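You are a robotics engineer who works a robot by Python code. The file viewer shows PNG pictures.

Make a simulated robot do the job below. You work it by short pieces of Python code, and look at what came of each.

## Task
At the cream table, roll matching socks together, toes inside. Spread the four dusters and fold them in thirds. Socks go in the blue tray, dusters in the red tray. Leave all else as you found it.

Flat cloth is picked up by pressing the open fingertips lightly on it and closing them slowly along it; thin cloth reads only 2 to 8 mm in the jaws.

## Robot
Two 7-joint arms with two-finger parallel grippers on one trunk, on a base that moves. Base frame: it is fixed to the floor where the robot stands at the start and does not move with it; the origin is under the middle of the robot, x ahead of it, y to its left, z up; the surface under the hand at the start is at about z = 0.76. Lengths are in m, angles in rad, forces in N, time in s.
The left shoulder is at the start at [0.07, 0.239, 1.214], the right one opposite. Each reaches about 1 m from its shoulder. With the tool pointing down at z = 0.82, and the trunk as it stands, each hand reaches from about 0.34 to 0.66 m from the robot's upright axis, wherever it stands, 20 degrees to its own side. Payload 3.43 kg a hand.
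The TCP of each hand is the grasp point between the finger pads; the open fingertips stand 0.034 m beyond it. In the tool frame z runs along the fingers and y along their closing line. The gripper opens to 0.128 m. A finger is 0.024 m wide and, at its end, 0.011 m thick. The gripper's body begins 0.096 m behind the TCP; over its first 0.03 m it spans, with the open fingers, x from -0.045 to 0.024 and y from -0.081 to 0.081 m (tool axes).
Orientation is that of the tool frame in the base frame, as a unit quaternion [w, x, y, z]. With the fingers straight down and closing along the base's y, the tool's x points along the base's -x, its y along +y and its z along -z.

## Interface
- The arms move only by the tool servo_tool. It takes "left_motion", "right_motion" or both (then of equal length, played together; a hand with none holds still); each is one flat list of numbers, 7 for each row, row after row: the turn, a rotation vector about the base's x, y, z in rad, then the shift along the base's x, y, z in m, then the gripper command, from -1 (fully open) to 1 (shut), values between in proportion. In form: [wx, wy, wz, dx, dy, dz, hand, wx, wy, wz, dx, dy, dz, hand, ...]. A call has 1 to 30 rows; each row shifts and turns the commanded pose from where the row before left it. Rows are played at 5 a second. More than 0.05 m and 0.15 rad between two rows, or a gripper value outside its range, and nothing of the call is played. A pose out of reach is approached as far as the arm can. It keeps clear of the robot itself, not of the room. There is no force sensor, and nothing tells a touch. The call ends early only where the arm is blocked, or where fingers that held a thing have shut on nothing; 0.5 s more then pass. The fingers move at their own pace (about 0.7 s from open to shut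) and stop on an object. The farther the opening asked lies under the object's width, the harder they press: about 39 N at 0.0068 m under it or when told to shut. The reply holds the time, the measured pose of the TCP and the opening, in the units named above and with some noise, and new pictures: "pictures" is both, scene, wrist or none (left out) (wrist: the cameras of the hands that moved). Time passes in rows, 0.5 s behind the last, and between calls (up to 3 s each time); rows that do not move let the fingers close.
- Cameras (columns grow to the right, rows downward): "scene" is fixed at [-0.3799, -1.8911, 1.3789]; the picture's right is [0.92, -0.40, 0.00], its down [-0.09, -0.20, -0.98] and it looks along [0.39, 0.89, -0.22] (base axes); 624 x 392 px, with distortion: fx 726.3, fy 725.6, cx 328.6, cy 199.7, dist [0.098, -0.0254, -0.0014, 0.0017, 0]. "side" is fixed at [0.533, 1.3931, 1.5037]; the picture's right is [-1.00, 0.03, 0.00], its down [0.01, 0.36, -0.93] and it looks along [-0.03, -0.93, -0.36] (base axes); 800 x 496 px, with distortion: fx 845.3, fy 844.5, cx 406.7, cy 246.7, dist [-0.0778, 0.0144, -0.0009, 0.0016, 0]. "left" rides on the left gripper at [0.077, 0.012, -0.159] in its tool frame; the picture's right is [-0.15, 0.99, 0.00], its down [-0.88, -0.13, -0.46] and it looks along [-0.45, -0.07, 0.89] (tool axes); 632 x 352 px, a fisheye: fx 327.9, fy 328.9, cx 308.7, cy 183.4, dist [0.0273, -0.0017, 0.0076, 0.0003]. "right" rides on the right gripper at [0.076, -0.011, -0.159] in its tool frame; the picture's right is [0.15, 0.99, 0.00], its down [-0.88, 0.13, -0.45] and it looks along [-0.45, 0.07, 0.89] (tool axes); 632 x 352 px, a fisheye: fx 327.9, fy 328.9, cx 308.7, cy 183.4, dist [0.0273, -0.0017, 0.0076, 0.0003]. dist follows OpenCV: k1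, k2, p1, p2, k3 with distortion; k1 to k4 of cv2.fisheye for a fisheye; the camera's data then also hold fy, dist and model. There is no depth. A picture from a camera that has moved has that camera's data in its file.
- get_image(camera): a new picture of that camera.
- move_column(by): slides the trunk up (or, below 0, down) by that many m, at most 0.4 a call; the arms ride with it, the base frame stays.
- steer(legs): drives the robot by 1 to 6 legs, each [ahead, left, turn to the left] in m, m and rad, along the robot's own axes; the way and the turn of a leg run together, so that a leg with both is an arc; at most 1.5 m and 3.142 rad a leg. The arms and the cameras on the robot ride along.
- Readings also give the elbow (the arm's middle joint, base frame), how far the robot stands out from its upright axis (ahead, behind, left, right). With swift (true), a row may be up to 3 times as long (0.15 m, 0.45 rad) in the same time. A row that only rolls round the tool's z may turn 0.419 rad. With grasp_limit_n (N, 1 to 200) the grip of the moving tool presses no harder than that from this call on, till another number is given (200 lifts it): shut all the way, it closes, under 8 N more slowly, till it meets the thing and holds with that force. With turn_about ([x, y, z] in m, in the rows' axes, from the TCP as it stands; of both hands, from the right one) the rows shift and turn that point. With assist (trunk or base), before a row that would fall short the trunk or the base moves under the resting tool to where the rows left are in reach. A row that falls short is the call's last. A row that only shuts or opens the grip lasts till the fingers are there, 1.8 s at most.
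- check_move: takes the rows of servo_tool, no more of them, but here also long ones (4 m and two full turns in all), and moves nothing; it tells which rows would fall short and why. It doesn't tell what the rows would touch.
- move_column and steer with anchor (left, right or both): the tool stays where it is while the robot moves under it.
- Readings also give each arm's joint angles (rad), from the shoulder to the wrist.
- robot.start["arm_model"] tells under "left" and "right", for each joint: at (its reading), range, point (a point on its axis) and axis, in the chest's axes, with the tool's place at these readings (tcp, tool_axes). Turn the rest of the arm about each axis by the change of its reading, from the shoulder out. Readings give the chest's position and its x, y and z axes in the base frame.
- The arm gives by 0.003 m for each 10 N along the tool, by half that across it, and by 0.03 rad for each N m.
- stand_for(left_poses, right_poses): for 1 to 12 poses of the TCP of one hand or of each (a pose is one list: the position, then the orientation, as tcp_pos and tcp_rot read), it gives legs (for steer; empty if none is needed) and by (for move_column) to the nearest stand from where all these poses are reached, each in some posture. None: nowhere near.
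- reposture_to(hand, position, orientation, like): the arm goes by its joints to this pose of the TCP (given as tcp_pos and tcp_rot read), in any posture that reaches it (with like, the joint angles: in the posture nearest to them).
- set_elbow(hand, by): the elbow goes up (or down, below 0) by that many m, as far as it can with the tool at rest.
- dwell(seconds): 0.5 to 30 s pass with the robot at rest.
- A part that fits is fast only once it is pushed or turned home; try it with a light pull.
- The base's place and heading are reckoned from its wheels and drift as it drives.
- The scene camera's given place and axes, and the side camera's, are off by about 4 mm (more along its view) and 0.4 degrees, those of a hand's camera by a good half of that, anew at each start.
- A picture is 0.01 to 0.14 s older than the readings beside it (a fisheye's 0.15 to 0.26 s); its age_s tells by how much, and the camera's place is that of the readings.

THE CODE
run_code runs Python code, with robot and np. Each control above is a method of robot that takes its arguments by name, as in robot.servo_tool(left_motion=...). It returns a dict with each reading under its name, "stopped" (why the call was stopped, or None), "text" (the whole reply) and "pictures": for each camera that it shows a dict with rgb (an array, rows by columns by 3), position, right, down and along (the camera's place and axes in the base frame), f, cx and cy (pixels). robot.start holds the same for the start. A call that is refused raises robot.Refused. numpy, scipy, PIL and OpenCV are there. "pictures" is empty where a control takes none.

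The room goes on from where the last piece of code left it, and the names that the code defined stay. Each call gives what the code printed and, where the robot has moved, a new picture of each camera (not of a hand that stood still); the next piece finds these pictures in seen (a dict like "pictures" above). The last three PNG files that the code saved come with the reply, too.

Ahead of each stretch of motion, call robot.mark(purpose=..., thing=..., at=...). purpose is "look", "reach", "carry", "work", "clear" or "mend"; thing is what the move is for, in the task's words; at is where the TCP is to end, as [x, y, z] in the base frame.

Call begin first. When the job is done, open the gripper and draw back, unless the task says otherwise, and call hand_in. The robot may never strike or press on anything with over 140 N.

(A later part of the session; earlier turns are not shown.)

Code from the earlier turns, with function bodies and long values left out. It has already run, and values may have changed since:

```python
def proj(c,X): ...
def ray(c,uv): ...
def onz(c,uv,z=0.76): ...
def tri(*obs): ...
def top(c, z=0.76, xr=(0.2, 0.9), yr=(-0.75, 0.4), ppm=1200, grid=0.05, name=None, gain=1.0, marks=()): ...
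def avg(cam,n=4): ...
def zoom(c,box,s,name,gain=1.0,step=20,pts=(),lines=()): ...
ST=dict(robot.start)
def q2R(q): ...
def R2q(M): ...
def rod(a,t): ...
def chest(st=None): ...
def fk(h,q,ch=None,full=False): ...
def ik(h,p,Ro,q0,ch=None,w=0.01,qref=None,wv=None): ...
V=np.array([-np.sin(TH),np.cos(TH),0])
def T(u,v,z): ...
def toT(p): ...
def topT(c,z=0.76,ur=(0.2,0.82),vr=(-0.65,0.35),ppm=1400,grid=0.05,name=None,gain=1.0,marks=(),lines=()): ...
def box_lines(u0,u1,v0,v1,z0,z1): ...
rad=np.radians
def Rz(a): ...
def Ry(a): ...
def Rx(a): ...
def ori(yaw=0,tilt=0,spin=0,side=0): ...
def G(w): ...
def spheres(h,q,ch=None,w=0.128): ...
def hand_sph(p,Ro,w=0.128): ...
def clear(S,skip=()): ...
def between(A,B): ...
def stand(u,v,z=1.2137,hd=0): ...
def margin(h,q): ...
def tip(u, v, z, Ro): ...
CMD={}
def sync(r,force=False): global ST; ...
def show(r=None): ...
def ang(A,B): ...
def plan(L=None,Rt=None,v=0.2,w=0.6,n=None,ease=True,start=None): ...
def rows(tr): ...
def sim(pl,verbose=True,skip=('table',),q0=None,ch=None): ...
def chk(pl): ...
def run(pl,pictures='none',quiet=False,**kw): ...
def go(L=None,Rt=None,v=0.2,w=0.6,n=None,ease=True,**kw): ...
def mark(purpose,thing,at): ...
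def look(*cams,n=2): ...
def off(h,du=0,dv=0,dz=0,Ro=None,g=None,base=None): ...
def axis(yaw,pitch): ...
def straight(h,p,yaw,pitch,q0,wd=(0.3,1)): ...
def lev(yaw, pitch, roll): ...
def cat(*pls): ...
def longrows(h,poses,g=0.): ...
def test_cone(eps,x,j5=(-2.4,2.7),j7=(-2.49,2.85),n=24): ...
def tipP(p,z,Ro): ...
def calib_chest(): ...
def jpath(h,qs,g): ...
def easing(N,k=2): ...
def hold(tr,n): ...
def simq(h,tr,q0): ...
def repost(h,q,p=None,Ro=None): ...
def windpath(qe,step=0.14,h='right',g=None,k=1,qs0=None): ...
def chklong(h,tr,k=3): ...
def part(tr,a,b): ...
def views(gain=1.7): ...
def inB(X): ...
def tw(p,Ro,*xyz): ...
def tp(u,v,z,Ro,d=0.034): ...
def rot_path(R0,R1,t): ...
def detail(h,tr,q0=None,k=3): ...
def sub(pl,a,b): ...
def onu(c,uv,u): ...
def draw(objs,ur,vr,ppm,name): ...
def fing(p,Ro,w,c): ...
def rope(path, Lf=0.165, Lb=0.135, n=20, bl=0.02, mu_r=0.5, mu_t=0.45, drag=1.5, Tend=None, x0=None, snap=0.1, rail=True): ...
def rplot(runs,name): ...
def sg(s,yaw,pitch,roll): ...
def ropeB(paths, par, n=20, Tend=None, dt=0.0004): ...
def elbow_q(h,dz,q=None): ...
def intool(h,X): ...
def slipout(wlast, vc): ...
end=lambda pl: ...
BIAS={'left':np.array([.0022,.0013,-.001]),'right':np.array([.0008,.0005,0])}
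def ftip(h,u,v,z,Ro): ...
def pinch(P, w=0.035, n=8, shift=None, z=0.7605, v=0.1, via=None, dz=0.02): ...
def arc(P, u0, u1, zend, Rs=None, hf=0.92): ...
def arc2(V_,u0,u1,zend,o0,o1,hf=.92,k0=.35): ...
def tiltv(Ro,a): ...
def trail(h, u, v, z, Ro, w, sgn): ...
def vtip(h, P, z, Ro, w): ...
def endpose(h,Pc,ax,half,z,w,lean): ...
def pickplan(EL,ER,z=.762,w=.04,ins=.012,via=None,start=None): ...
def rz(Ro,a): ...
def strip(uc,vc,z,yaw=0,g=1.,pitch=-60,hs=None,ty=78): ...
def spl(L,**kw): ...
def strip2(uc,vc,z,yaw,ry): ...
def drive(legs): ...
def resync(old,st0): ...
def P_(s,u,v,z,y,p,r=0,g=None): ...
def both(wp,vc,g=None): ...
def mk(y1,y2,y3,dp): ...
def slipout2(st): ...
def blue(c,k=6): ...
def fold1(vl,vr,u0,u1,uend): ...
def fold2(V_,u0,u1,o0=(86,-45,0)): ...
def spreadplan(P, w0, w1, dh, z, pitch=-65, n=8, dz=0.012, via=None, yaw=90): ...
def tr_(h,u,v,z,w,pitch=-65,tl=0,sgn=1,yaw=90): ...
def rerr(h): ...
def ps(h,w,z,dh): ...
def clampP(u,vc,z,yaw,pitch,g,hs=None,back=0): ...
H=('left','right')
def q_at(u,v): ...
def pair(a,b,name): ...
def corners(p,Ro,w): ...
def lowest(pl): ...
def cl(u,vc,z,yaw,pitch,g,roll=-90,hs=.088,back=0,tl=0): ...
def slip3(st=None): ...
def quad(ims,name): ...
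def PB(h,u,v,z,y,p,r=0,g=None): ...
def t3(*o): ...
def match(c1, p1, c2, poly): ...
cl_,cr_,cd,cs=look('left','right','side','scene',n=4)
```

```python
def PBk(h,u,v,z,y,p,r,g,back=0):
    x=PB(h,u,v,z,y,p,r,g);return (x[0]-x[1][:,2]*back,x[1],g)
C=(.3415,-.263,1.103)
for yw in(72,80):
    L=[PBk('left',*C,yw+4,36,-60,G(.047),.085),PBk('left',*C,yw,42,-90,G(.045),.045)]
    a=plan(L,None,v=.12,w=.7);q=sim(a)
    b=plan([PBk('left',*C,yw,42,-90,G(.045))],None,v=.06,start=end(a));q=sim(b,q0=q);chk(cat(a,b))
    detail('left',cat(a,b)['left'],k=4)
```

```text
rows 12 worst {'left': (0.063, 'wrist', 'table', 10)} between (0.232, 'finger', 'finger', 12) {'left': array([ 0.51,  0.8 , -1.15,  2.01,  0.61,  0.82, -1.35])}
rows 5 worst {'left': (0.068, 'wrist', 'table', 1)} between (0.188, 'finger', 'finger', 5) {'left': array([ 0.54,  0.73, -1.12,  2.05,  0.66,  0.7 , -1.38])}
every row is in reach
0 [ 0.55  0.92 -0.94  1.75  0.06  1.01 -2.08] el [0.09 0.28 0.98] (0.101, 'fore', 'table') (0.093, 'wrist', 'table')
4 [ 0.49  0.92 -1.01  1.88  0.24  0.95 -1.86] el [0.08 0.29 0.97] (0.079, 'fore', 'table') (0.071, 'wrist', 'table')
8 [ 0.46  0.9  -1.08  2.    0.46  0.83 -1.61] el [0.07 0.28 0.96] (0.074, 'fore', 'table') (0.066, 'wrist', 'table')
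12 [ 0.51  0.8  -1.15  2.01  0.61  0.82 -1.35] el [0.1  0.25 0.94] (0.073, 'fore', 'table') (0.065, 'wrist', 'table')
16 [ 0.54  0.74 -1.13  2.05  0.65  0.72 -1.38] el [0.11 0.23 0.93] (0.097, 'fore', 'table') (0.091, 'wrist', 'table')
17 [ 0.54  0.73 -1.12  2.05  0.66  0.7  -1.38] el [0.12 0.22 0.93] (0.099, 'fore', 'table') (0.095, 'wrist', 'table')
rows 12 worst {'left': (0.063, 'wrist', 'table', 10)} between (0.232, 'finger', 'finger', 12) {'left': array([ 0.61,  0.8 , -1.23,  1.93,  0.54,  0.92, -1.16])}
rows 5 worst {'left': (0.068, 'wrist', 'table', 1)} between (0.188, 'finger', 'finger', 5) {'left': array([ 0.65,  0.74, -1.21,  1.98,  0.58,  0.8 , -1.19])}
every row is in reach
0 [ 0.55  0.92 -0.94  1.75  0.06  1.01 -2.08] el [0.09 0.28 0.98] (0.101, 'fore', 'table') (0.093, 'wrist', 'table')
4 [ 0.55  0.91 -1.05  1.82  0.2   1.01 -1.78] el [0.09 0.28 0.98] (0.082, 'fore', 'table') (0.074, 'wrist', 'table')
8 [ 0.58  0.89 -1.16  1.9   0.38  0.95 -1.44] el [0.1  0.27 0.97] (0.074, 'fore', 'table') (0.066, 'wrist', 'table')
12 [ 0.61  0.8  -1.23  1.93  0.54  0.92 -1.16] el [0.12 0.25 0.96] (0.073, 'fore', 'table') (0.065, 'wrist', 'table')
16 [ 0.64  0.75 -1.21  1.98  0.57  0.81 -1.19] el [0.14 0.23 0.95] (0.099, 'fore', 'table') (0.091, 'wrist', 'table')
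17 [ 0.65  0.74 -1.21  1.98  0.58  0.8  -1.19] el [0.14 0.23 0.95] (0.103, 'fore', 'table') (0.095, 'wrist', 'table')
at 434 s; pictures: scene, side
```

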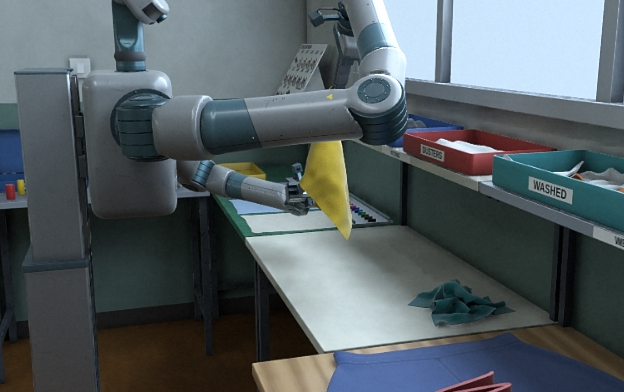

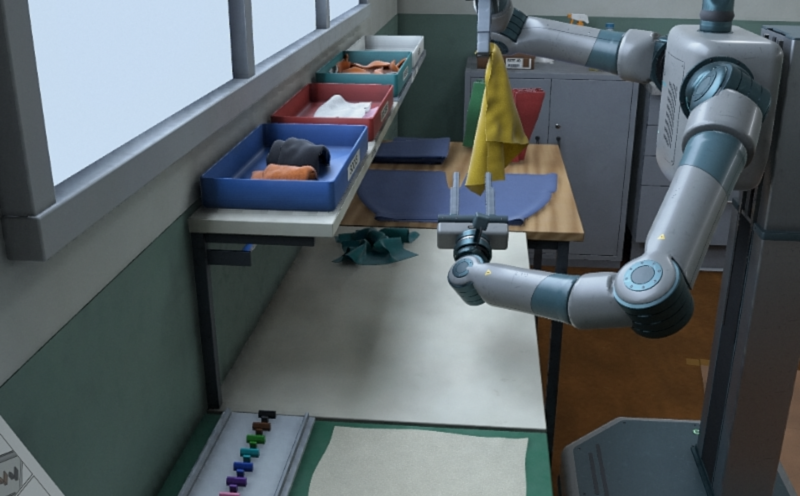

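```python
yw=70
L=[PBk('left',*C,yw+6,36,-60,G(.047),.085),PBk('left',*C,yw,42,-90,G(.045),.045)]
a=plan(L,None,v=.12,w=.7)
mark('reach','yellow duster',PBk('left',*C,yw,42,-90,1)[0])
run(a)
cl_,cr_,cd,cs=look('left','right','side','scene',n=3)
Y5=dict(l=cl_,r=cr_,d=cd,s=cs)
quad([zoom(cd,(450,90,550,210),7,None,1.2,10),zoom(cl_,(170,0,450,240),3.3,None,1.2,20)],'a.png')
```

```text
t 436.6 stopped None chest [-0.139 -0.278  1.214]
left [ 0.3216 -0.2087  1.0502] err [-0.1 -1.6  1.7] rot 0.5 w 0.0447 q [ 0.47  0.8  -1.13  2.05  0.63  0.78 -1.4 ] el [0.09 0.25 0.94] (0.158, 'elbow', 'green')
right [ 0.3657 -0.3195  1.2781] err [ 0.2 -1.8  1.5] rot 0.3 w 0.0026 q [ 1.62  0.5  -0.86  1.87 -1.22  1.66 -1.54] el [ 0.31 -0.7   1.26] (0.185, 'elbow', 'teal')
at 437 s; pictures: scene, left, side, a.png
```

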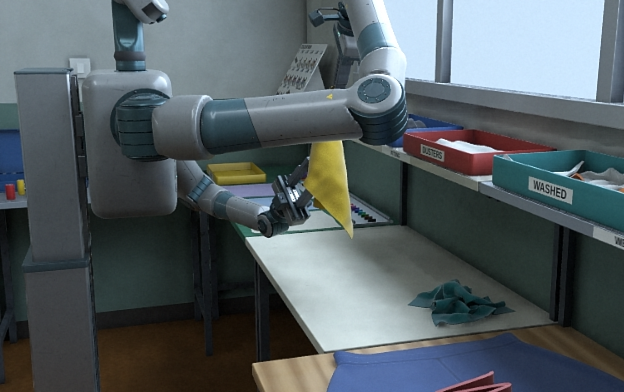

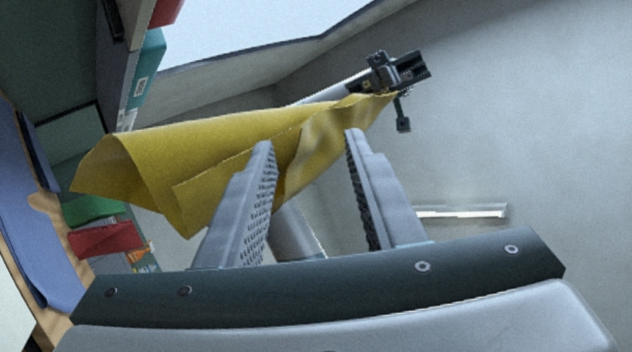

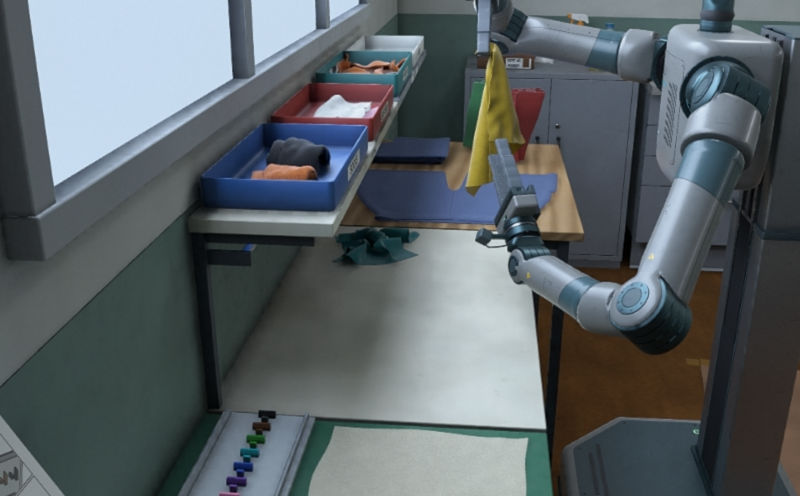

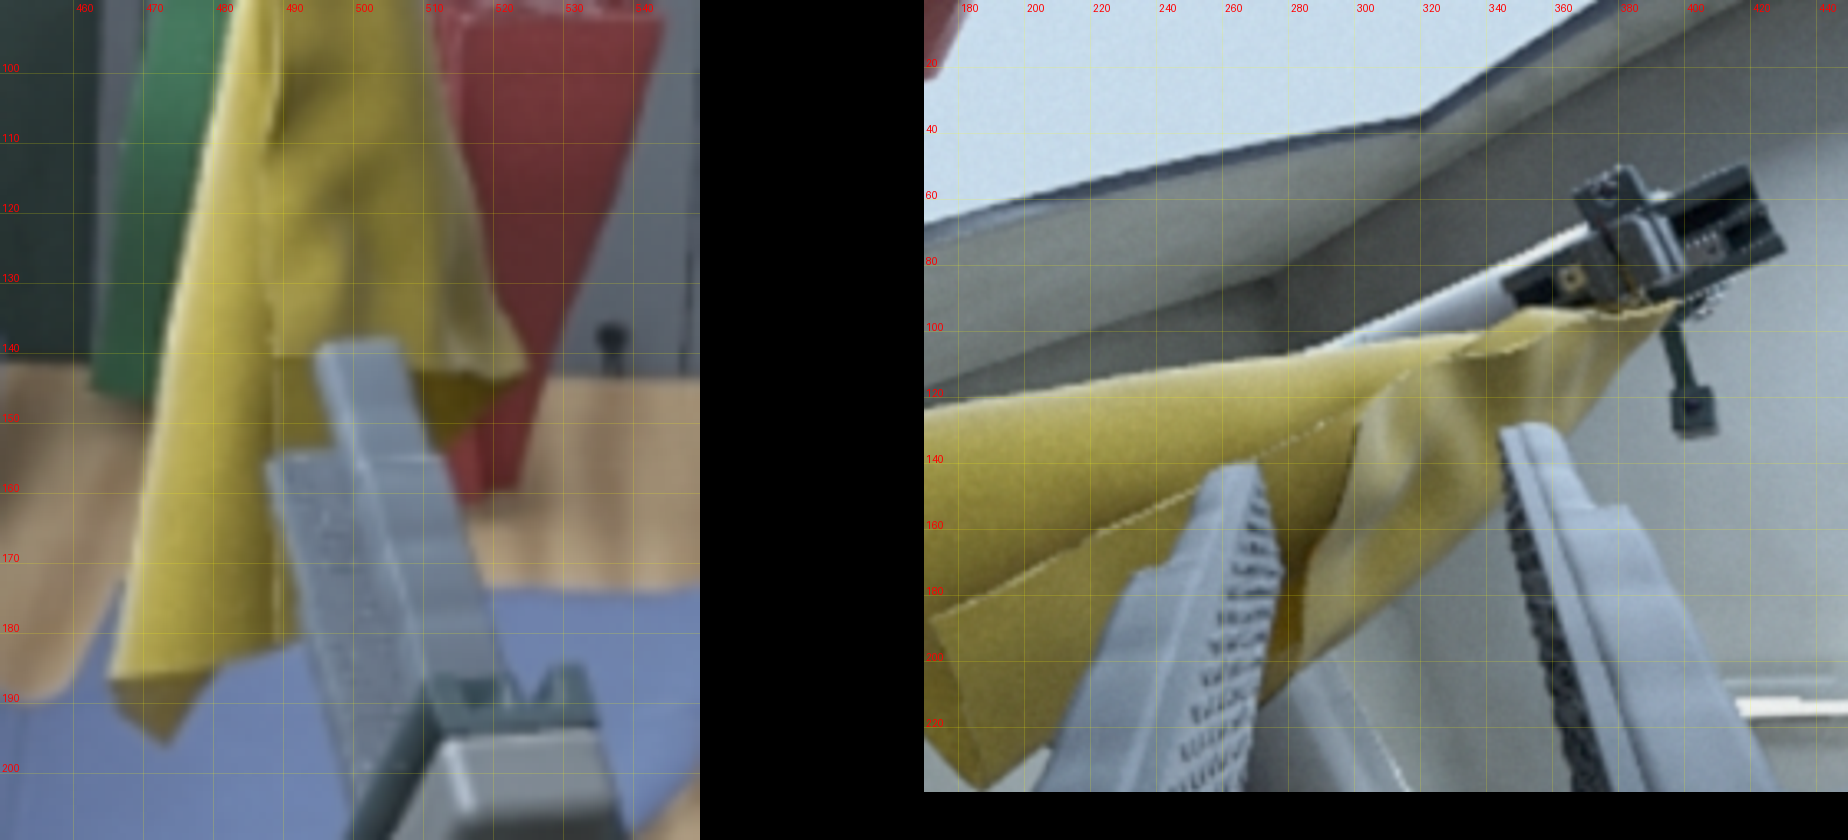

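```python
X,e=tri((cl_,(301.5,128)),(cd,(488.5,140.3)));print(toT(X),e,intool('left',X))
X2,e=tri((cl_,(284.5,170)),(cd,(517,143.3)));print(toT(X2),e,intool('left',X2))
X3,e=tri((cl_,(331,107)),(cd,(488.5,110)));print(toT(X3),e,intool('left',X3))
X4,e=tri((cl_,(172,187)),(cd,(489,183)));print(toT(X4),e,intool('left',X4))
```

```text
[ 0.34621569 -0.24640549  1.0845    ] [0.0003, 0.0003] [ 0.0102 -0.0034  0.0555]
[ 0.30405534 -0.27459104  1.075     ] [0.0169, 0.0169] [-0.039  -0.0189  0.0582]
[ 0.35064079 -0.2738658   1.1414    ] [0.0021, 0.0021] [0.0048 0.0209 0.1138]
[ 0.34298469 -0.25659866  0.9905    ] [0.0006, 0.0006] [ 0.0042 -0.0793 -0.0006]
at 437 s; pictures: none, as the robot has not moved
```

```python
p,Ro,_=CMD['left']
b=plan([(p+Ro@[-.002,0,.047],Ro,G(.038))],None,v=.06)
c=plan([(p+Ro@[-.002,.003,.048],Ro,1.)],None,n=3,ease=False,start=end(b));c={h:hold(t,6) for h,t in c.items()}
run(cat(b,c))
cl_,cr_,cd,cs=look('left','right','side','scene',n=3)
quad([zoom(cd,(450,90,550,210),7,None,1.2,10),zoom(cl_,(170,0,450,240),3.3,None,1.2,20)],'a.png')
```

```text
t 438.7 stopped None chest [-0.139 -0.278  1.214]
left [ 0.3319 -0.241   1.0842] err [ 0.6 -1.5  1.3] rot 0.4 w 0.0018 q [ 0.52  0.73 -1.1   2.1   0.7   0.66 -1.45] el [0.11 0.22 0.93] (0.145, 'elbow', 'green')
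right [ 0.3657 -0.3196  1.2781] err [ 0.2 -1.9  1.5] rot 0.3 w 0.0026 q [ 1.62  0.5  -0.86  1.87 -1.22  1.66 -1.54] el [ 0.31 -0.7   1.26] (0.185, 'elbow', 'teal')
at 440 s; pictures: scene, left, side, a.png
```

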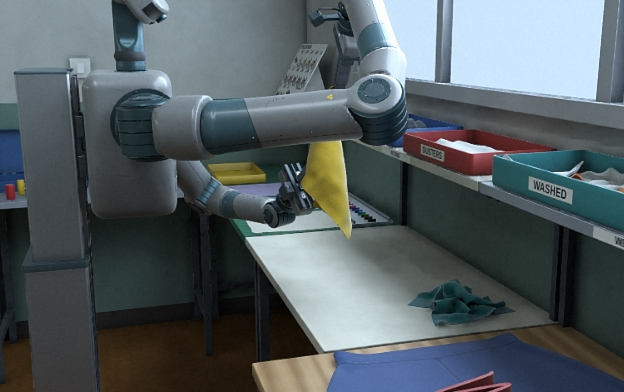

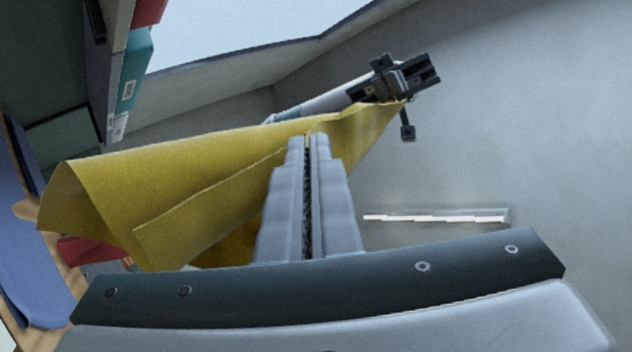

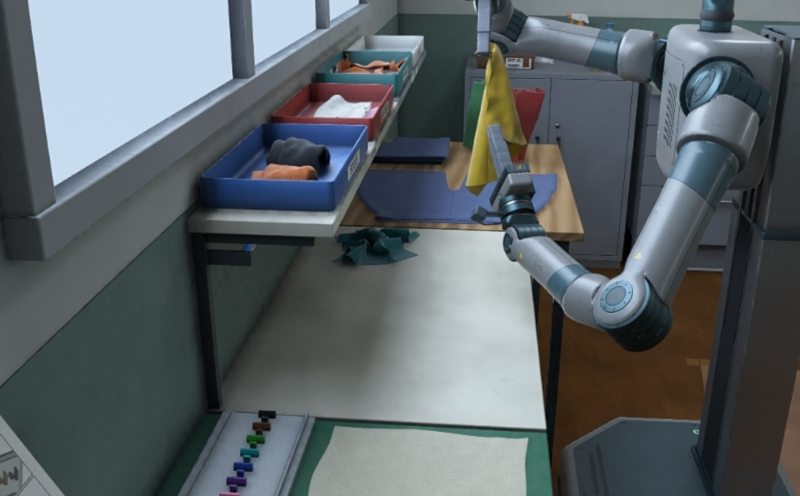

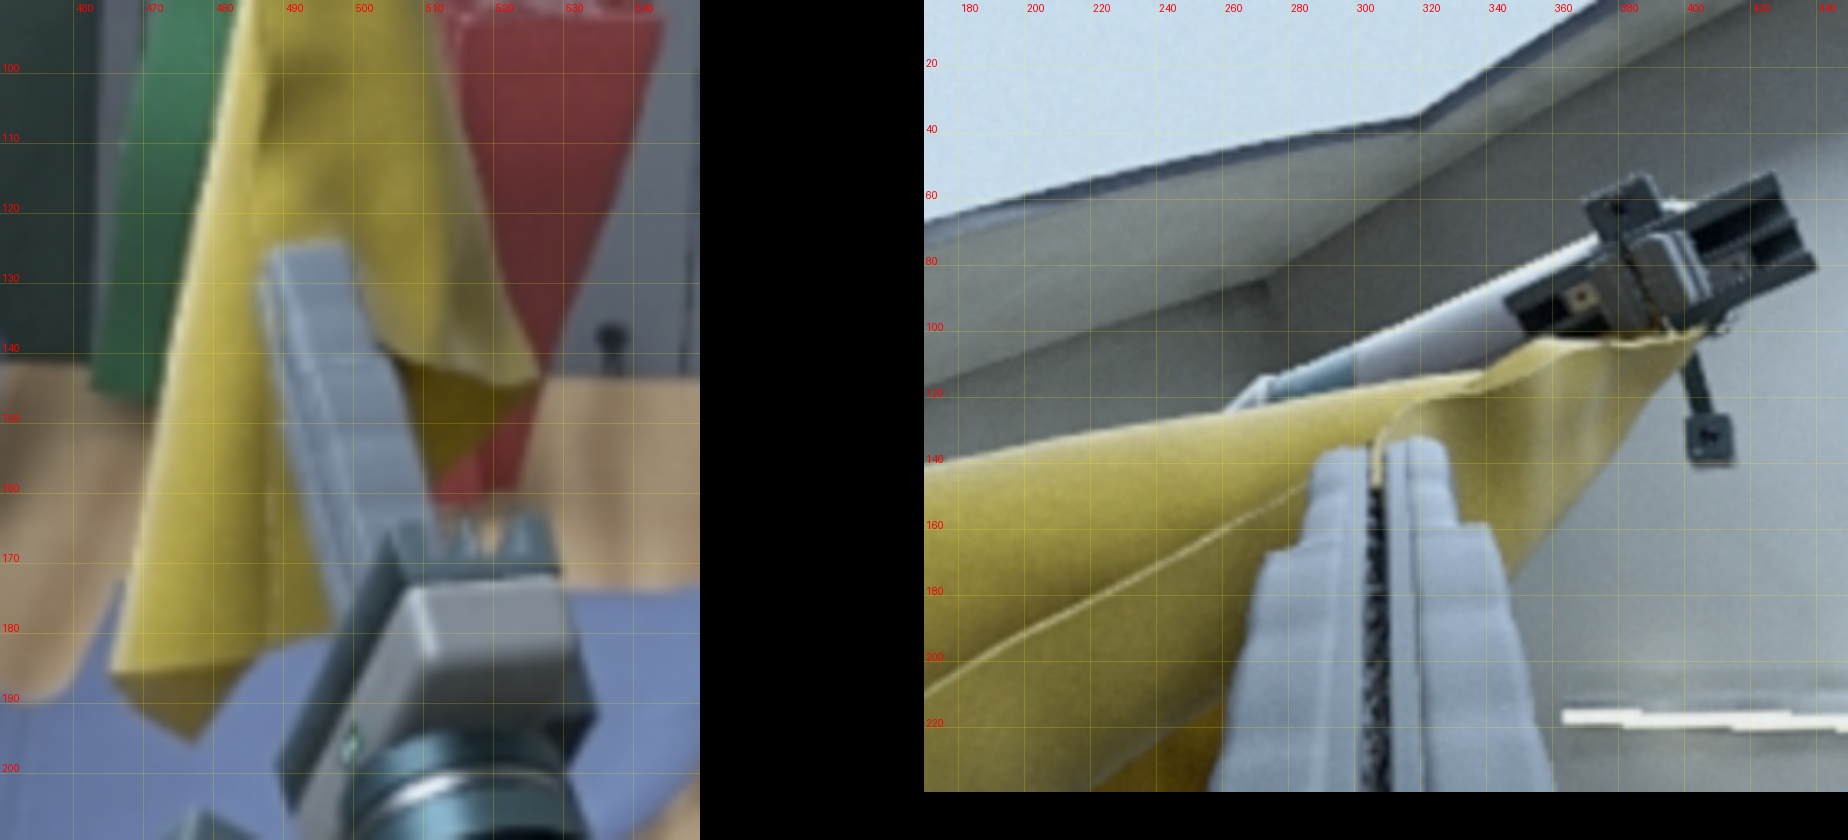

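```python
def tips(h): return toT(CMD[h][0]+CMD[h][1][:,2]*.034-T(*BIAS[h]))
print(tips('left'),tips('right'),np.linalg.norm(tips('left')-tips('right')))
VC=-.145;SP=.165
def two(c,ang_,sp,oL,oR,g=1.):
    d=np.array([0,np.cos(rad(ang_)),-np.sin(rad(ang_))])*sp/2;c=np.array(c)
    return [PB('left',*(c+d),*oL,g),PB('right',*(c-d),*oR,g)]
W=[two((.345,-.245,1.165),52,.152,(76,20,-90),(90,-54,72)),two((.33,-.19,1.145),24,.158,(82,-5,-90),(90,-50,58)),two((.305,VC,1.125),0,SP,(86,-26,-90),(90,-46,45))]
a=spl(W,v=.12,w=.55);q=sim(a);chk(a);detail('left',a['left']);
W2=[two((.305,VC,1.07),0,SP,(86,-30,-90),(90,-44,45)),two((.38,VC,.985),0,SP,(85,-33,-90),(88,-40,45)),two((.46,VC,.895),0,SP,(83,-34,-90),(85,-37,45)),two((.53,VC,.82),0,SP,(82,-35,-90),(84,-37,45)),two((.577,VC,.776),0,SP,(85,-40,-90),(88,-42,45))]
b=spl(W2,v=.12,start=end(a));sim(b,q0=q);detail('left',b['left'],q['left']);detail('right',b['right'],q['right']);
```

```text
[ 0.33969656 -0.26389269  1.10723683] [ 0.365 -0.3    1.25 ] 0.14941661766256897
rows 13 worst {'left': (0.108, 'wrist', 'table', 1), 'right': (0.176, 'elbow', 'teal', 10)} between (0.189, 'finger', 'finger', 1) {'left': array([ 1.69,  1.44, -1.62,  2.17, -0.59,  0.9 ,  0.48]), 'right': array([ 1.37,  0.53, -0.99,  2.22, -1.49,  1.29, -0.69])}
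every row is in reach
0 [ 0.52  0.73 -1.1   2.1   0.7   0.66 -1.45] el [0.11 0.22 0.93] (0.103, 'fore', 'table') (0.103, 'wrist', 'table')
3 [ 0.68  0.97 -1.18  2.16  0.67  0.56 -1.23] el [0.11 0.3  1.01] (0.159, 'fore', 'table') (0.151, 'wrist', 'table')
6 [ 1.02  1.22 -1.41  2.19  0.41  0.52 -0.78] el [0.08 0.35 1.12] (0.222, 'fore', 'shelf') (0.16, 'cam', 'shelf')
9 [ 1.42  1.37 -1.62  2.18 -0.12  0.61 -0.1 ] el [0.04 0.37 1.19] (0.222, 'fore', 'shelf') (0.164, 'cam', 'shelf')
12 [ 1.66  1.44 -1.63  2.17 -0.55  0.85  0.42] el [0.02 0.38 1.22] (0.24, 'fore', 'bF') (0.181, 'cam', 'bF')
13 [ 1.69  1.44 -1.62  2.17 -0.59  0.9   0.48] el [0.02 0.38 1.22] (0.245, 'fore', 'bF') (0.186, 'cam', 'bF')
rows 21 worst {'left': (0.041, 'body', 'table', 21), 'right': (-0.013, 'body', 'tealD', 21)} between (0.187, 'finger', 'finger', 21) {'left': array([ 1.22,  0.69, -1.69,  0.96, -0.61,  1.  , -0.12]), 'right': array([ 0.98,  0.26, -1.07,  1.02, -1.48,  1.06, -1.92])}
0 [ 1.69  1.44 -1.62  2.17 -0.59  0.9   0.48] el [0.02 0.38 1.22] (0.245, 'fore', 'bF') (0.186, 'cam', 'bF')
3 [ 1.64  1.43 -1.68  2.18 -0.7   0.85  0.46] el [0.02 0.38 1.22] (0.233, 'fore', 'bF') (0.176, 'cam', 'bF')
6 [ 1.56  1.34 -1.73  2.08 -0.73  0.8   0.38] el [0.06 0.37 1.21] (0.19, 'fore', 'bF') (0.133, 'cam', 'shelf')
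9 [ 1.48  1.22 -1.74  1.91 -0.72  0.78  0.28] el [0.11 0.35 1.19] (0.136, 'fore', 'shelf') (0.08, 'cam', 'shelf')
12 [ 1.39  1.11 -1.73  1.73 -0.67  0.77  0.17] el [0.14 0.33 1.17] (0.093, 'fore', 'shelf') (0.052, 'cam', 'shelf')
15 [ 1.3   0.99 -1.71  1.53 -0.63  0.79  0.06] el [0.18 0.3  1.14] (0.063, 'fore', 'shelf') (0.055, 'wrist', 'shelf')
18 [ 1.23  0.85 -1.68  1.26 -0.59  0.87 -0.04] el [0.22 0.26 1.11] (0.058, 'fore', 'shelf') (0.05, 'wrist', 'shelf')
21 [ 1.22  0.69 -1.69  0.96 -0.61  1.   -0.12] el [0.26 0.21 1.09] (0.055, 'fore', 'shelf') (0.041, 'body', 'table')
0 [ 1.37  0.53 -0.99  2.22 -1.49  1.29 -0.69] el [ 0.3  -0.71  1.16] (0.176, 'elbow', 'teal') (0.212, 'body', 'rF')
3 [ 1.24  0.56 -1.03  2.26 -1.6   1.22 -0.74] el [ 0.29 -0.72  1.11] (0.193, 'fore', 'teal') (0.191, 'body', 'rF')
6 [ 1.12  0.59 -1.06  2.16 -1.66  1.13 -0.9 ] el [ 0.27 -0.73  1.07] (0.182, 'fore', 'rF') (0.148, 'body', 'rF')
9 [ 1.04  0.58 -1.07  2.   -1.67  1.05 -1.09] el [ 0.25 -0.73  1.04] (0.129, 'fore', 'rF') (0.092, 'body', 'shelf')
12 [ 0.97  0.55 -1.08  1.82 -1.65  0.98 -1.27] el [ 0.25 -0.72  1.01] (0.084, 'fore', 'shelf') (0.058, 'body', 'shelf')
15 [ 0.93  0.49 -1.08  1.61 -1.6   0.94 -1.46] el [ 0.25 -0.69  0.99] (0.051, 'fore', 'shelf') (0.043, 'wrist', 'shelf')
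18 [ 0.92  0.39 -1.07  1.35 -1.53  0.96 -1.69] el [ 0.26 -0.66  0.98] (0.048, 'fore', 'shelf') (0.014, 'body', 'tealD')
21 [ 0.98  0.26 -1.07  1.02 -1.48  1.06 -1.92] el [ 0.28 -0.6   0.99] (0.056, 'fore', 'shelf') (-0.013, 'body', 'tealD')
at 440 s; pictures: scene, side
```

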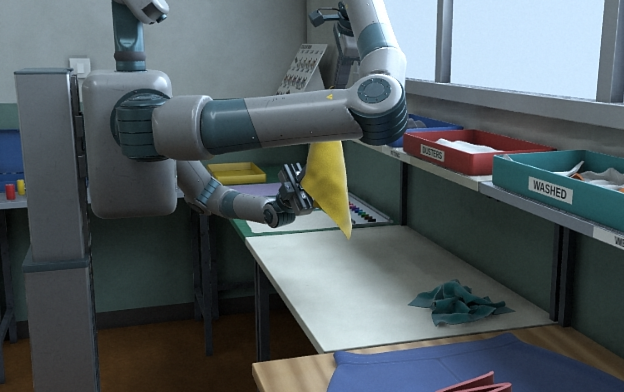

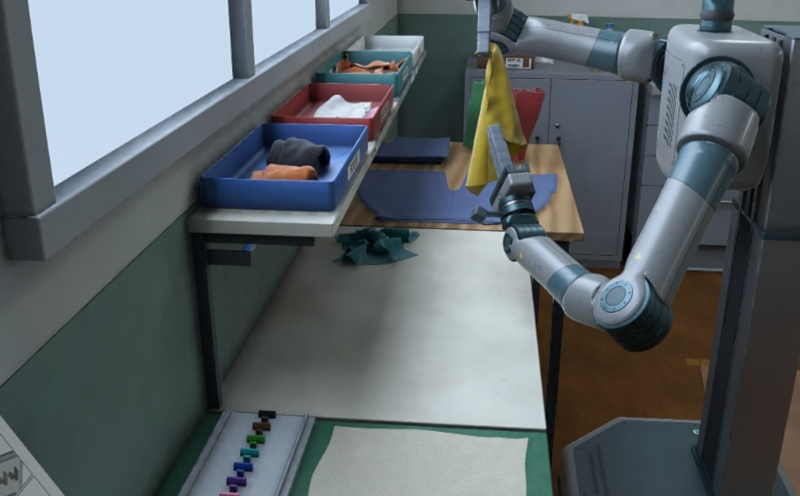

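```python
VC=-.135
W=[two((.345,-.243,1.165),52,.152,(76,20,-90),(90,-54,72)),two((.33,-.185,1.145),24,.158,(82,-5,-90),(90,-50,58)),two((.305,VC,1.125),0,SP,(86,-26,-90),(90,-46,45))]
a=spl(W,v=.12,w=.5)
mark('work','yellow duster',W[-1][0][0])
run(a)
```

```text
t 443.0 stopped None chest [-0.139 -0.277  1.214]
left [ 0.3032 -0.0221  1.14  ] err [-0.  -0.7  1.7] rot 0.2 w 0.0018 q [ 1.76  1.46 -1.69  2.17 -0.58  0.91  0.47] el [0.01 0.38 1.23] (0.192, 'cam', 'bF')
right [ 0.3051 -0.2413  1.1496] err [-0.4 -1.5  1.7] rot 0.4 w 0.0026 q [ 1.4   0.52 -1.01  2.23 -1.5   1.27 -0.66] el [ 0.31 -0.71  1.16] (0.173, 'elbow', 'teal')
at 443 s; pictures: scene, right, left, side
```

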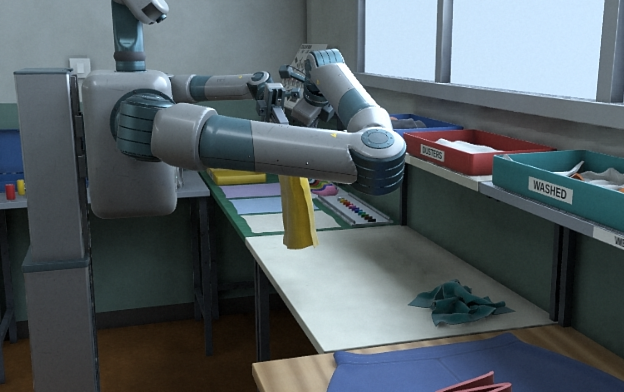

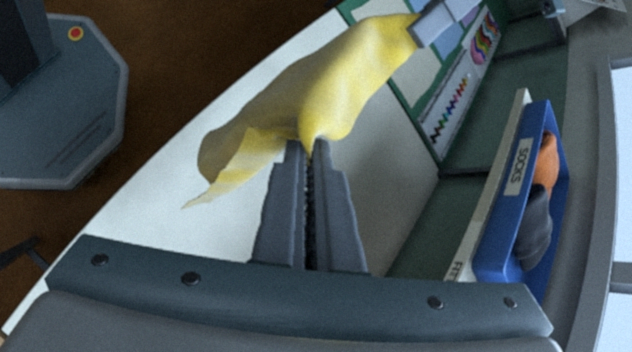

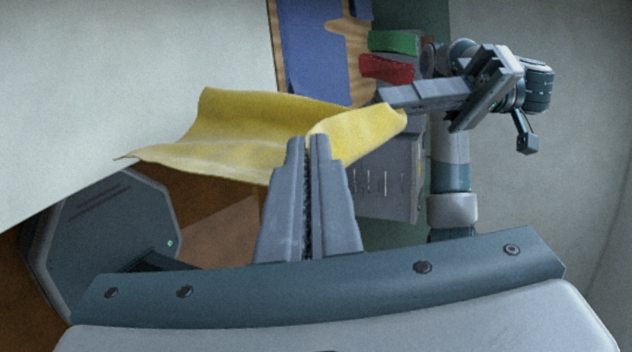

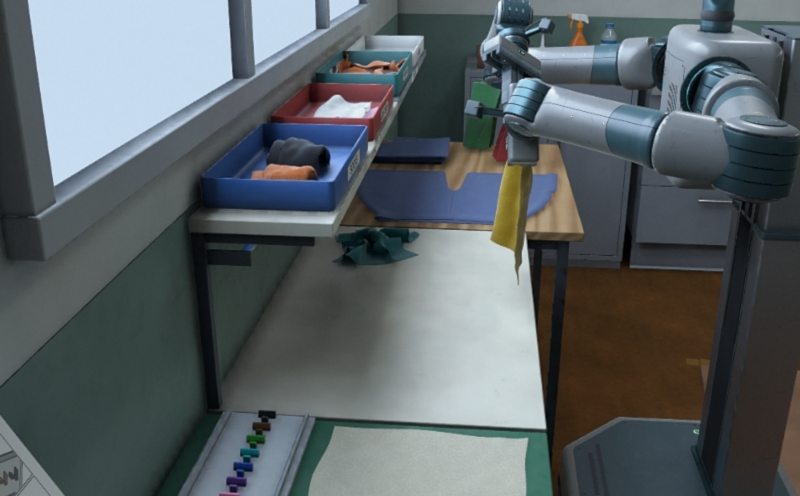

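```python
cl_,cr_,cd,cs=look('left','right','side','scene',n=3)
Y6=dict(l=cl_,r=cr_,d=cd,s=cs)
quad([zoom(cd,(440,90,600,310),4.5,None,1.2,20),zoom(cs,(220,90,380,310),4.5,None,1.2,20)],'a.png')
quad([zoom(cl_,(100,0,532,280),1.9,None,1.2,0),zoom(cr_,(100,0,532,280),1.9,None,1.2,0)],'b.png')
```

```text
at 446 s; pictures: a.png, b.png
```

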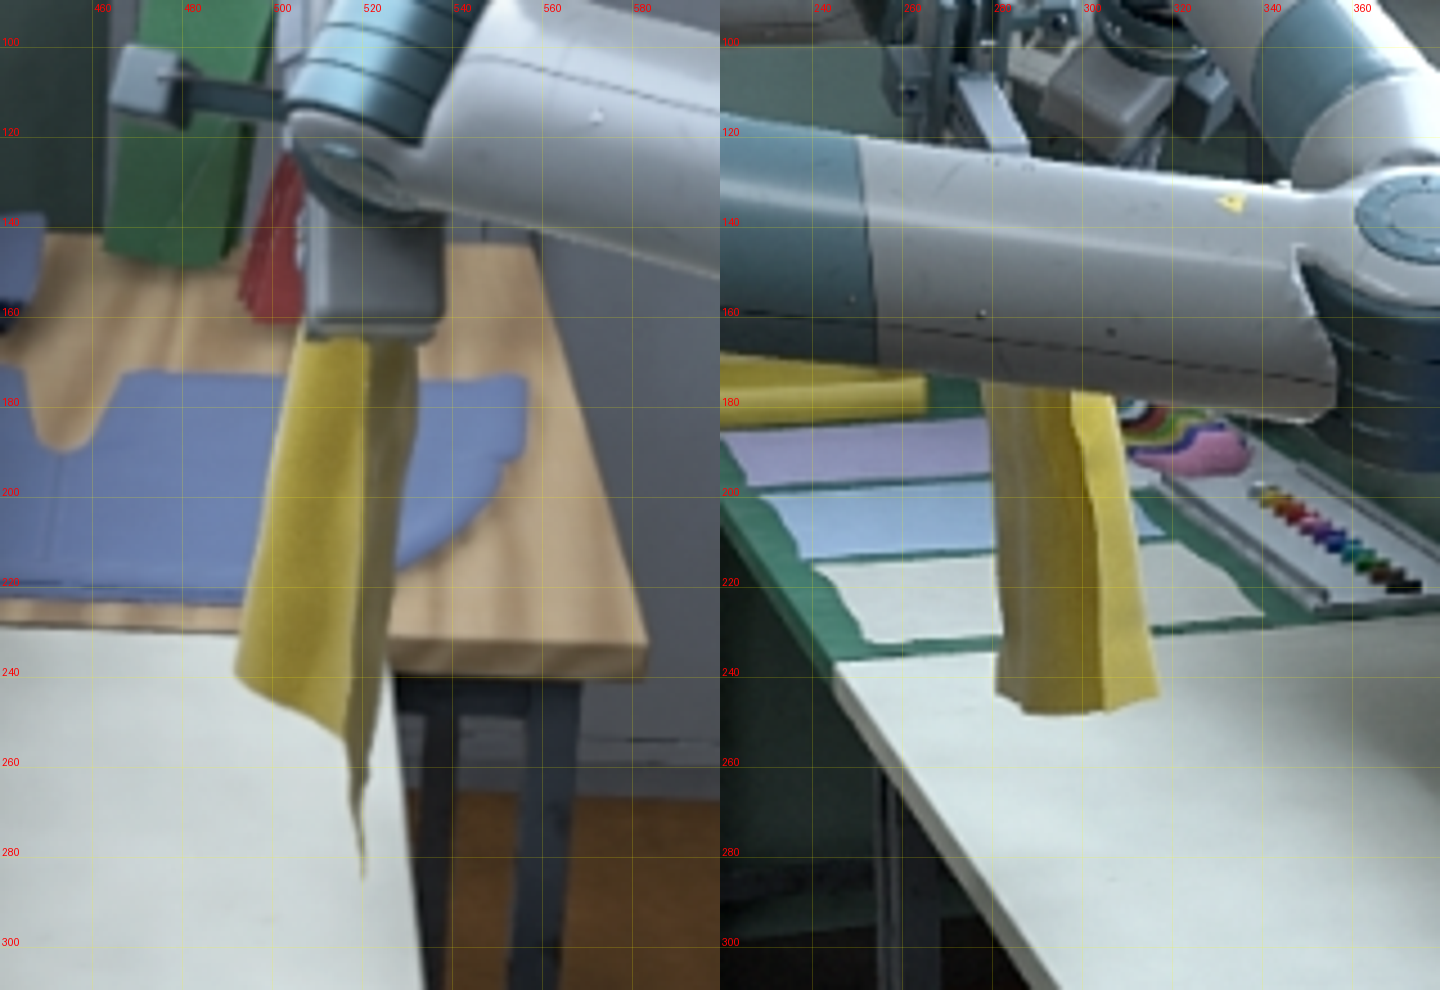

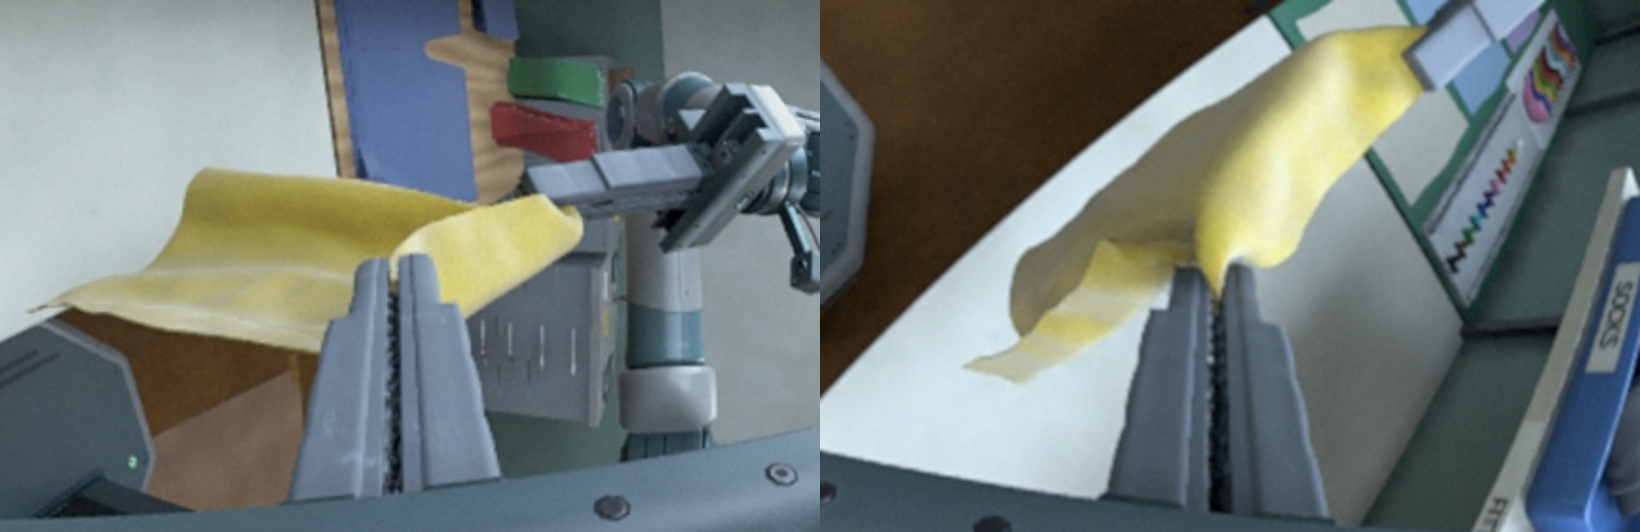

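```python
print('BL',t3((cl_,(115,163)),(cd,(520.5,285)),(cs,(281,244))))
print('BR',t3((cr_,(175,193)),(cs,(304.5,247))))
print('fold',t3((cl_,(206,90)),(cd,(491.5,239)),(cs,(317,244))))
print('fold r',t3((cr_,(206,201)),(cs,(317,244))))
edge=match(cl_,[(311,127),(325,119),(345,110),(365,106),(385,103)],cr_,[(425,42),(400,58),(375,85),(355,115),(348,135),(335,140),(318,138)])
```

```text
BL (array([ 0.274 , -0.0748,  0.8373]), [0.0024, 0.0023, 0.0032])
BR (array([ 0.2933, -0.2587,  0.8779]), [0.0038, 0.0038])
fold (array([ 0.3319, -0.2269,  0.8745]), [0.0011, 0.0022, 0.0023])
fold r (array([ 0.3306, -0.2367,  0.8766]), [0.0033, 0.0033])
(311, 127) [396.8  61.5] [ 0.315  -0.0779  1.1146] [0.0001, 0.0001]
(325, 119) [384.   75.3] [ 0.3146 -0.1037  1.1141] [0.0, 0.0]
(345, 110) [367.8  95.8] [ 0.3143 -0.1384  1.1177] [0.0, 0.0]
(365, 106) [357.6 111.2] [ 0.3123 -0.1657  1.1273] [0.0, 0.0]
(385, 103) [350.9 126.8] [ 0.3105 -0.1902  1.1403] [0.0, 0.0]
at 446 s; pictures: none, as the robot has not moved
```

```python
VL_=-.05;VR_=-.219
L=[PB('left',.283,VL_,1.085,88,-29,-90,1.),PB('left',.289,VL_,1.045,88,-30,-90,1.),PB('left',.36,VL_,.975,85,-33,-90,1.),PB('left',.45,VL_,.885,83,-34,-90,1.),PB('left',.525,VL_,.815,82,-35,-90,1.),PB('left',.592,VL_,.775,85,-38,-90,1.)]
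Rr=[PB('right',.283,VR_,1.055,95,-44,50,1.),PB('right',.287,VR_,1.012,95,-43,50,1.),PB('right',.358,VR_,.942,90,-41,50,1.),PB('right',.447,VR_,.853,87,-40,48,1.),PB('right',.516,VR_,.795,86,-41,46,1.),PB('right',.566,VR_,.774,88,-44,45,1.)]
b=plan(L,Rr,v=.11);sim(b,skip=('table','tealD'));chk(b);print(lowest(b)['left'][-2:],lowest(b)['right'][-2:])
mark('work','yellow duster',L[-1][0])
run(b)
cl_,cr_,cd,cs=look('left','right','side','scene',n=3)
topT(cd,.762,(.2,.7),(-.42,.12),2000,.02,'a.png');
```

```text
rows 25 worst {'left': (0.035, 'body', 'table', 25), 'right': (-0.009, 'body', 'tealD', 24)} between (0.191, 'finger', 'finger', 24) {'left': array([ 1.22,  0.63, -1.72,  0.8 , -0.5 ,  1.09, -0.22]), 'right': array([ 0.99,  0.27, -1.13,  1.08, -1.5 ,  1.03, -1.84])}
every row is in reach
[0.769, 0.765] [0.762, 0.761]
t 451.3 stopped None chest [-0.138 -0.277  1.215]
left [ 0.5899 -0.0242  0.7952] err [-0.1 -1.6  0.9] rot 0.2 w 0.0018 q [ 1.23  0.65 -1.71  0.86 -0.53  1.07 -0.19] el [0.27 0.19 1.09] (0.053, 'fore', 'shelf')
right [ 0.5652 -0.2432  0.7974] err [-0.5 -1.   1.4] rot 0.3 w 0.0026 q [ 0.98  0.29 -1.12  1.13 -1.53  1.02 -1.81] el [ 0.28 -0.61  1.  ] (-0.005, 'body', 'tealD')
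at 451 s; pictures: scene, right, left, side, a.png
```

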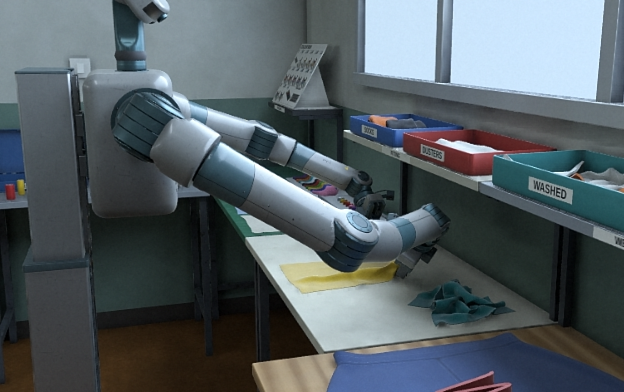

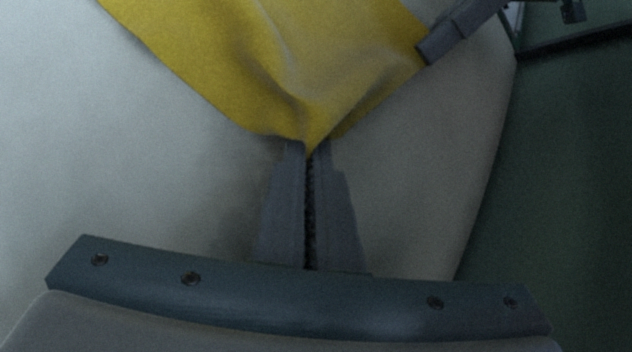

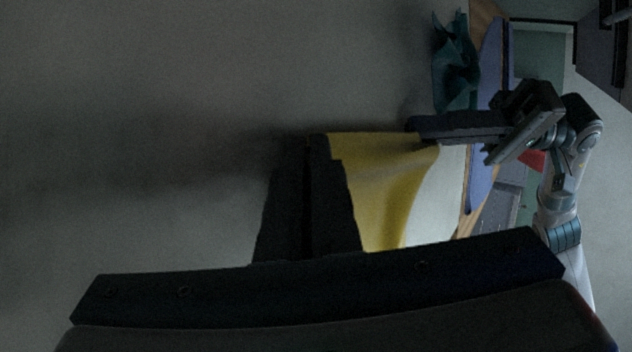

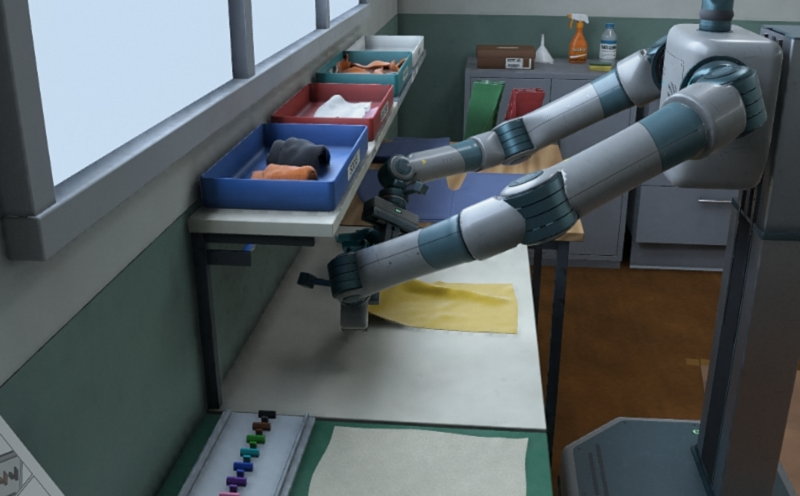

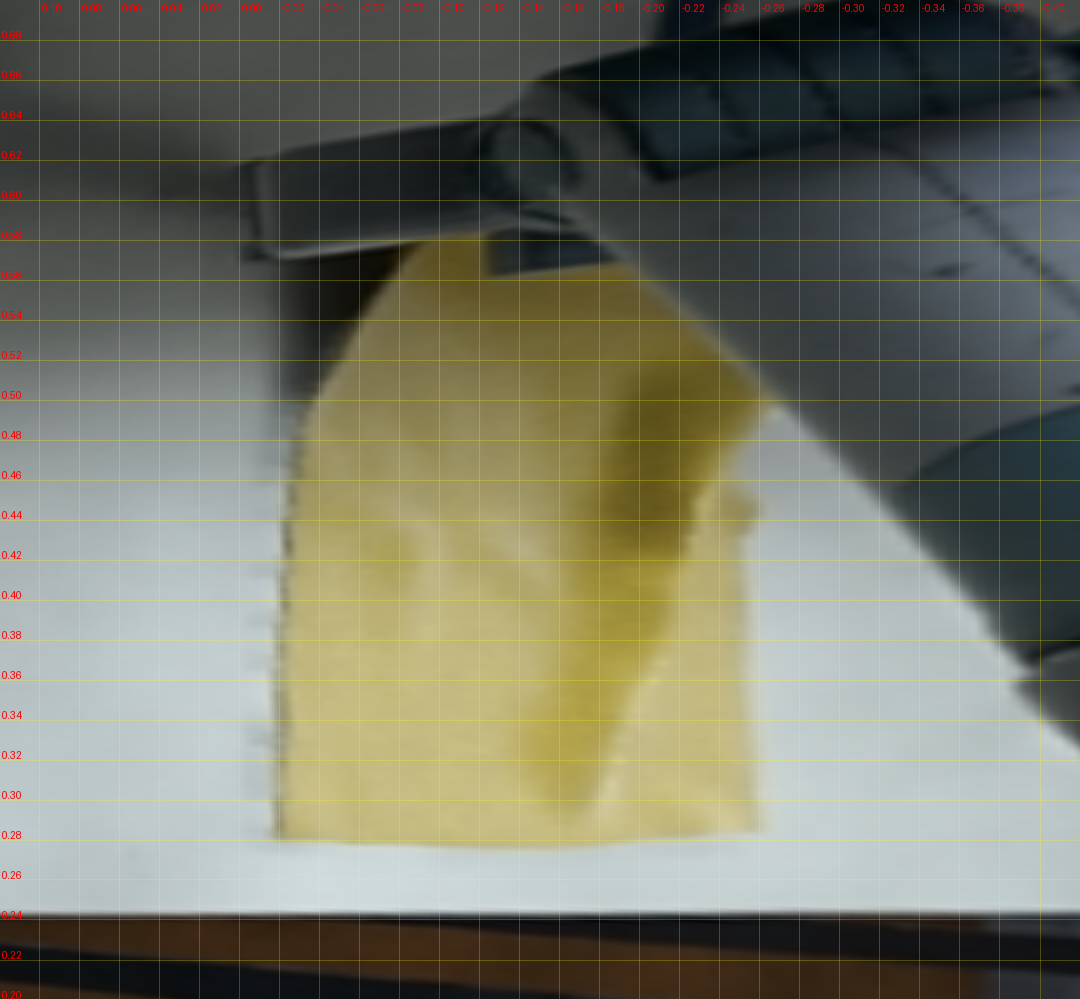

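```python
o=slip3()
p,Ro,_=CMD['right']
L=[o[0][0],o[0][1],PB('left',.555,-.02,.805,86,-42,-62,G(.034))]
Rr=[(p+T(0,-.003,.007),Ro,G(.022)),(p+T(0,-.012,.017),Ro,G(.04)),PB('right',.55,-.235,.81,88,-45,20,G(.04))]
a=plan(L[:1],Rr[:1],n=3,ease=False);b=plan(L[1:],Rr[1:],v=.08,start=end(a))
sim(cat(a,b),skip=('table','tealD'));print(lowest(cat(a,b)))
mark('clear','yellow duster',L[-1][0])
run(cat(a,b))
cl_,cr_,cd,cs=look('left','right','side','scene',n=3)
quad([topT(cr_,.762,(.25,.68),(-.34,.04),2000,.02,gain=1.3),zoom(cd,(340,250,540,350),4,None,1.2,0)],'a.png');
```

```text
rows 11 worst {'left': (0.023, 'wrist', 'shelf', 10), 'right': (-0.007, 'body', 'tealD', 1)} between (0.18, 'finger', 'finger', 3) {'left': array([ 1.26,  0.8 , -1.68,  1.09, -0.68,  1.03, -0.55]), 'right': array([ 1.01,  0.35, -1.14,  1.25, -1.53,  1.06, -1.27])}
{'left': [0.765, 0.764, 0.764, 0.763, 0.767, 0.775, 0.778, 0.779, 0.78, 0.781, 0.781, 0.781], 'right': [0.761, 0.761, 0.762, 0.762, 0.763, 0.766, 0.77, 0.775, 0.78, 0.785, 0.791, 0.793]}
t 453.9 stopped None chest [-0.138 -0.277  1.215]
left [0.5539 0.0054 0.8278] err [ 0.4 -0.5  1.6] rot 0.3 w 0.033 q [ 1.28  0.81 -1.7   1.12 -0.67  1.02 -0.54] el [0.23 0.25 1.12] (0.02, 'wrist', 'shelf')
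right [ 0.5496 -0.2594  0.8333] err [-0.  -1.6  0.9] rot 0.2 w 0.0398 q [ 1.01  0.36 -1.14  1.28 -1.54  1.05 -1.25] el [ 0.28 -0.65  1.01] (0.006, 'wrist', 'shelf')
at 454 s; pictures: scene, right, left, side, a.png
```

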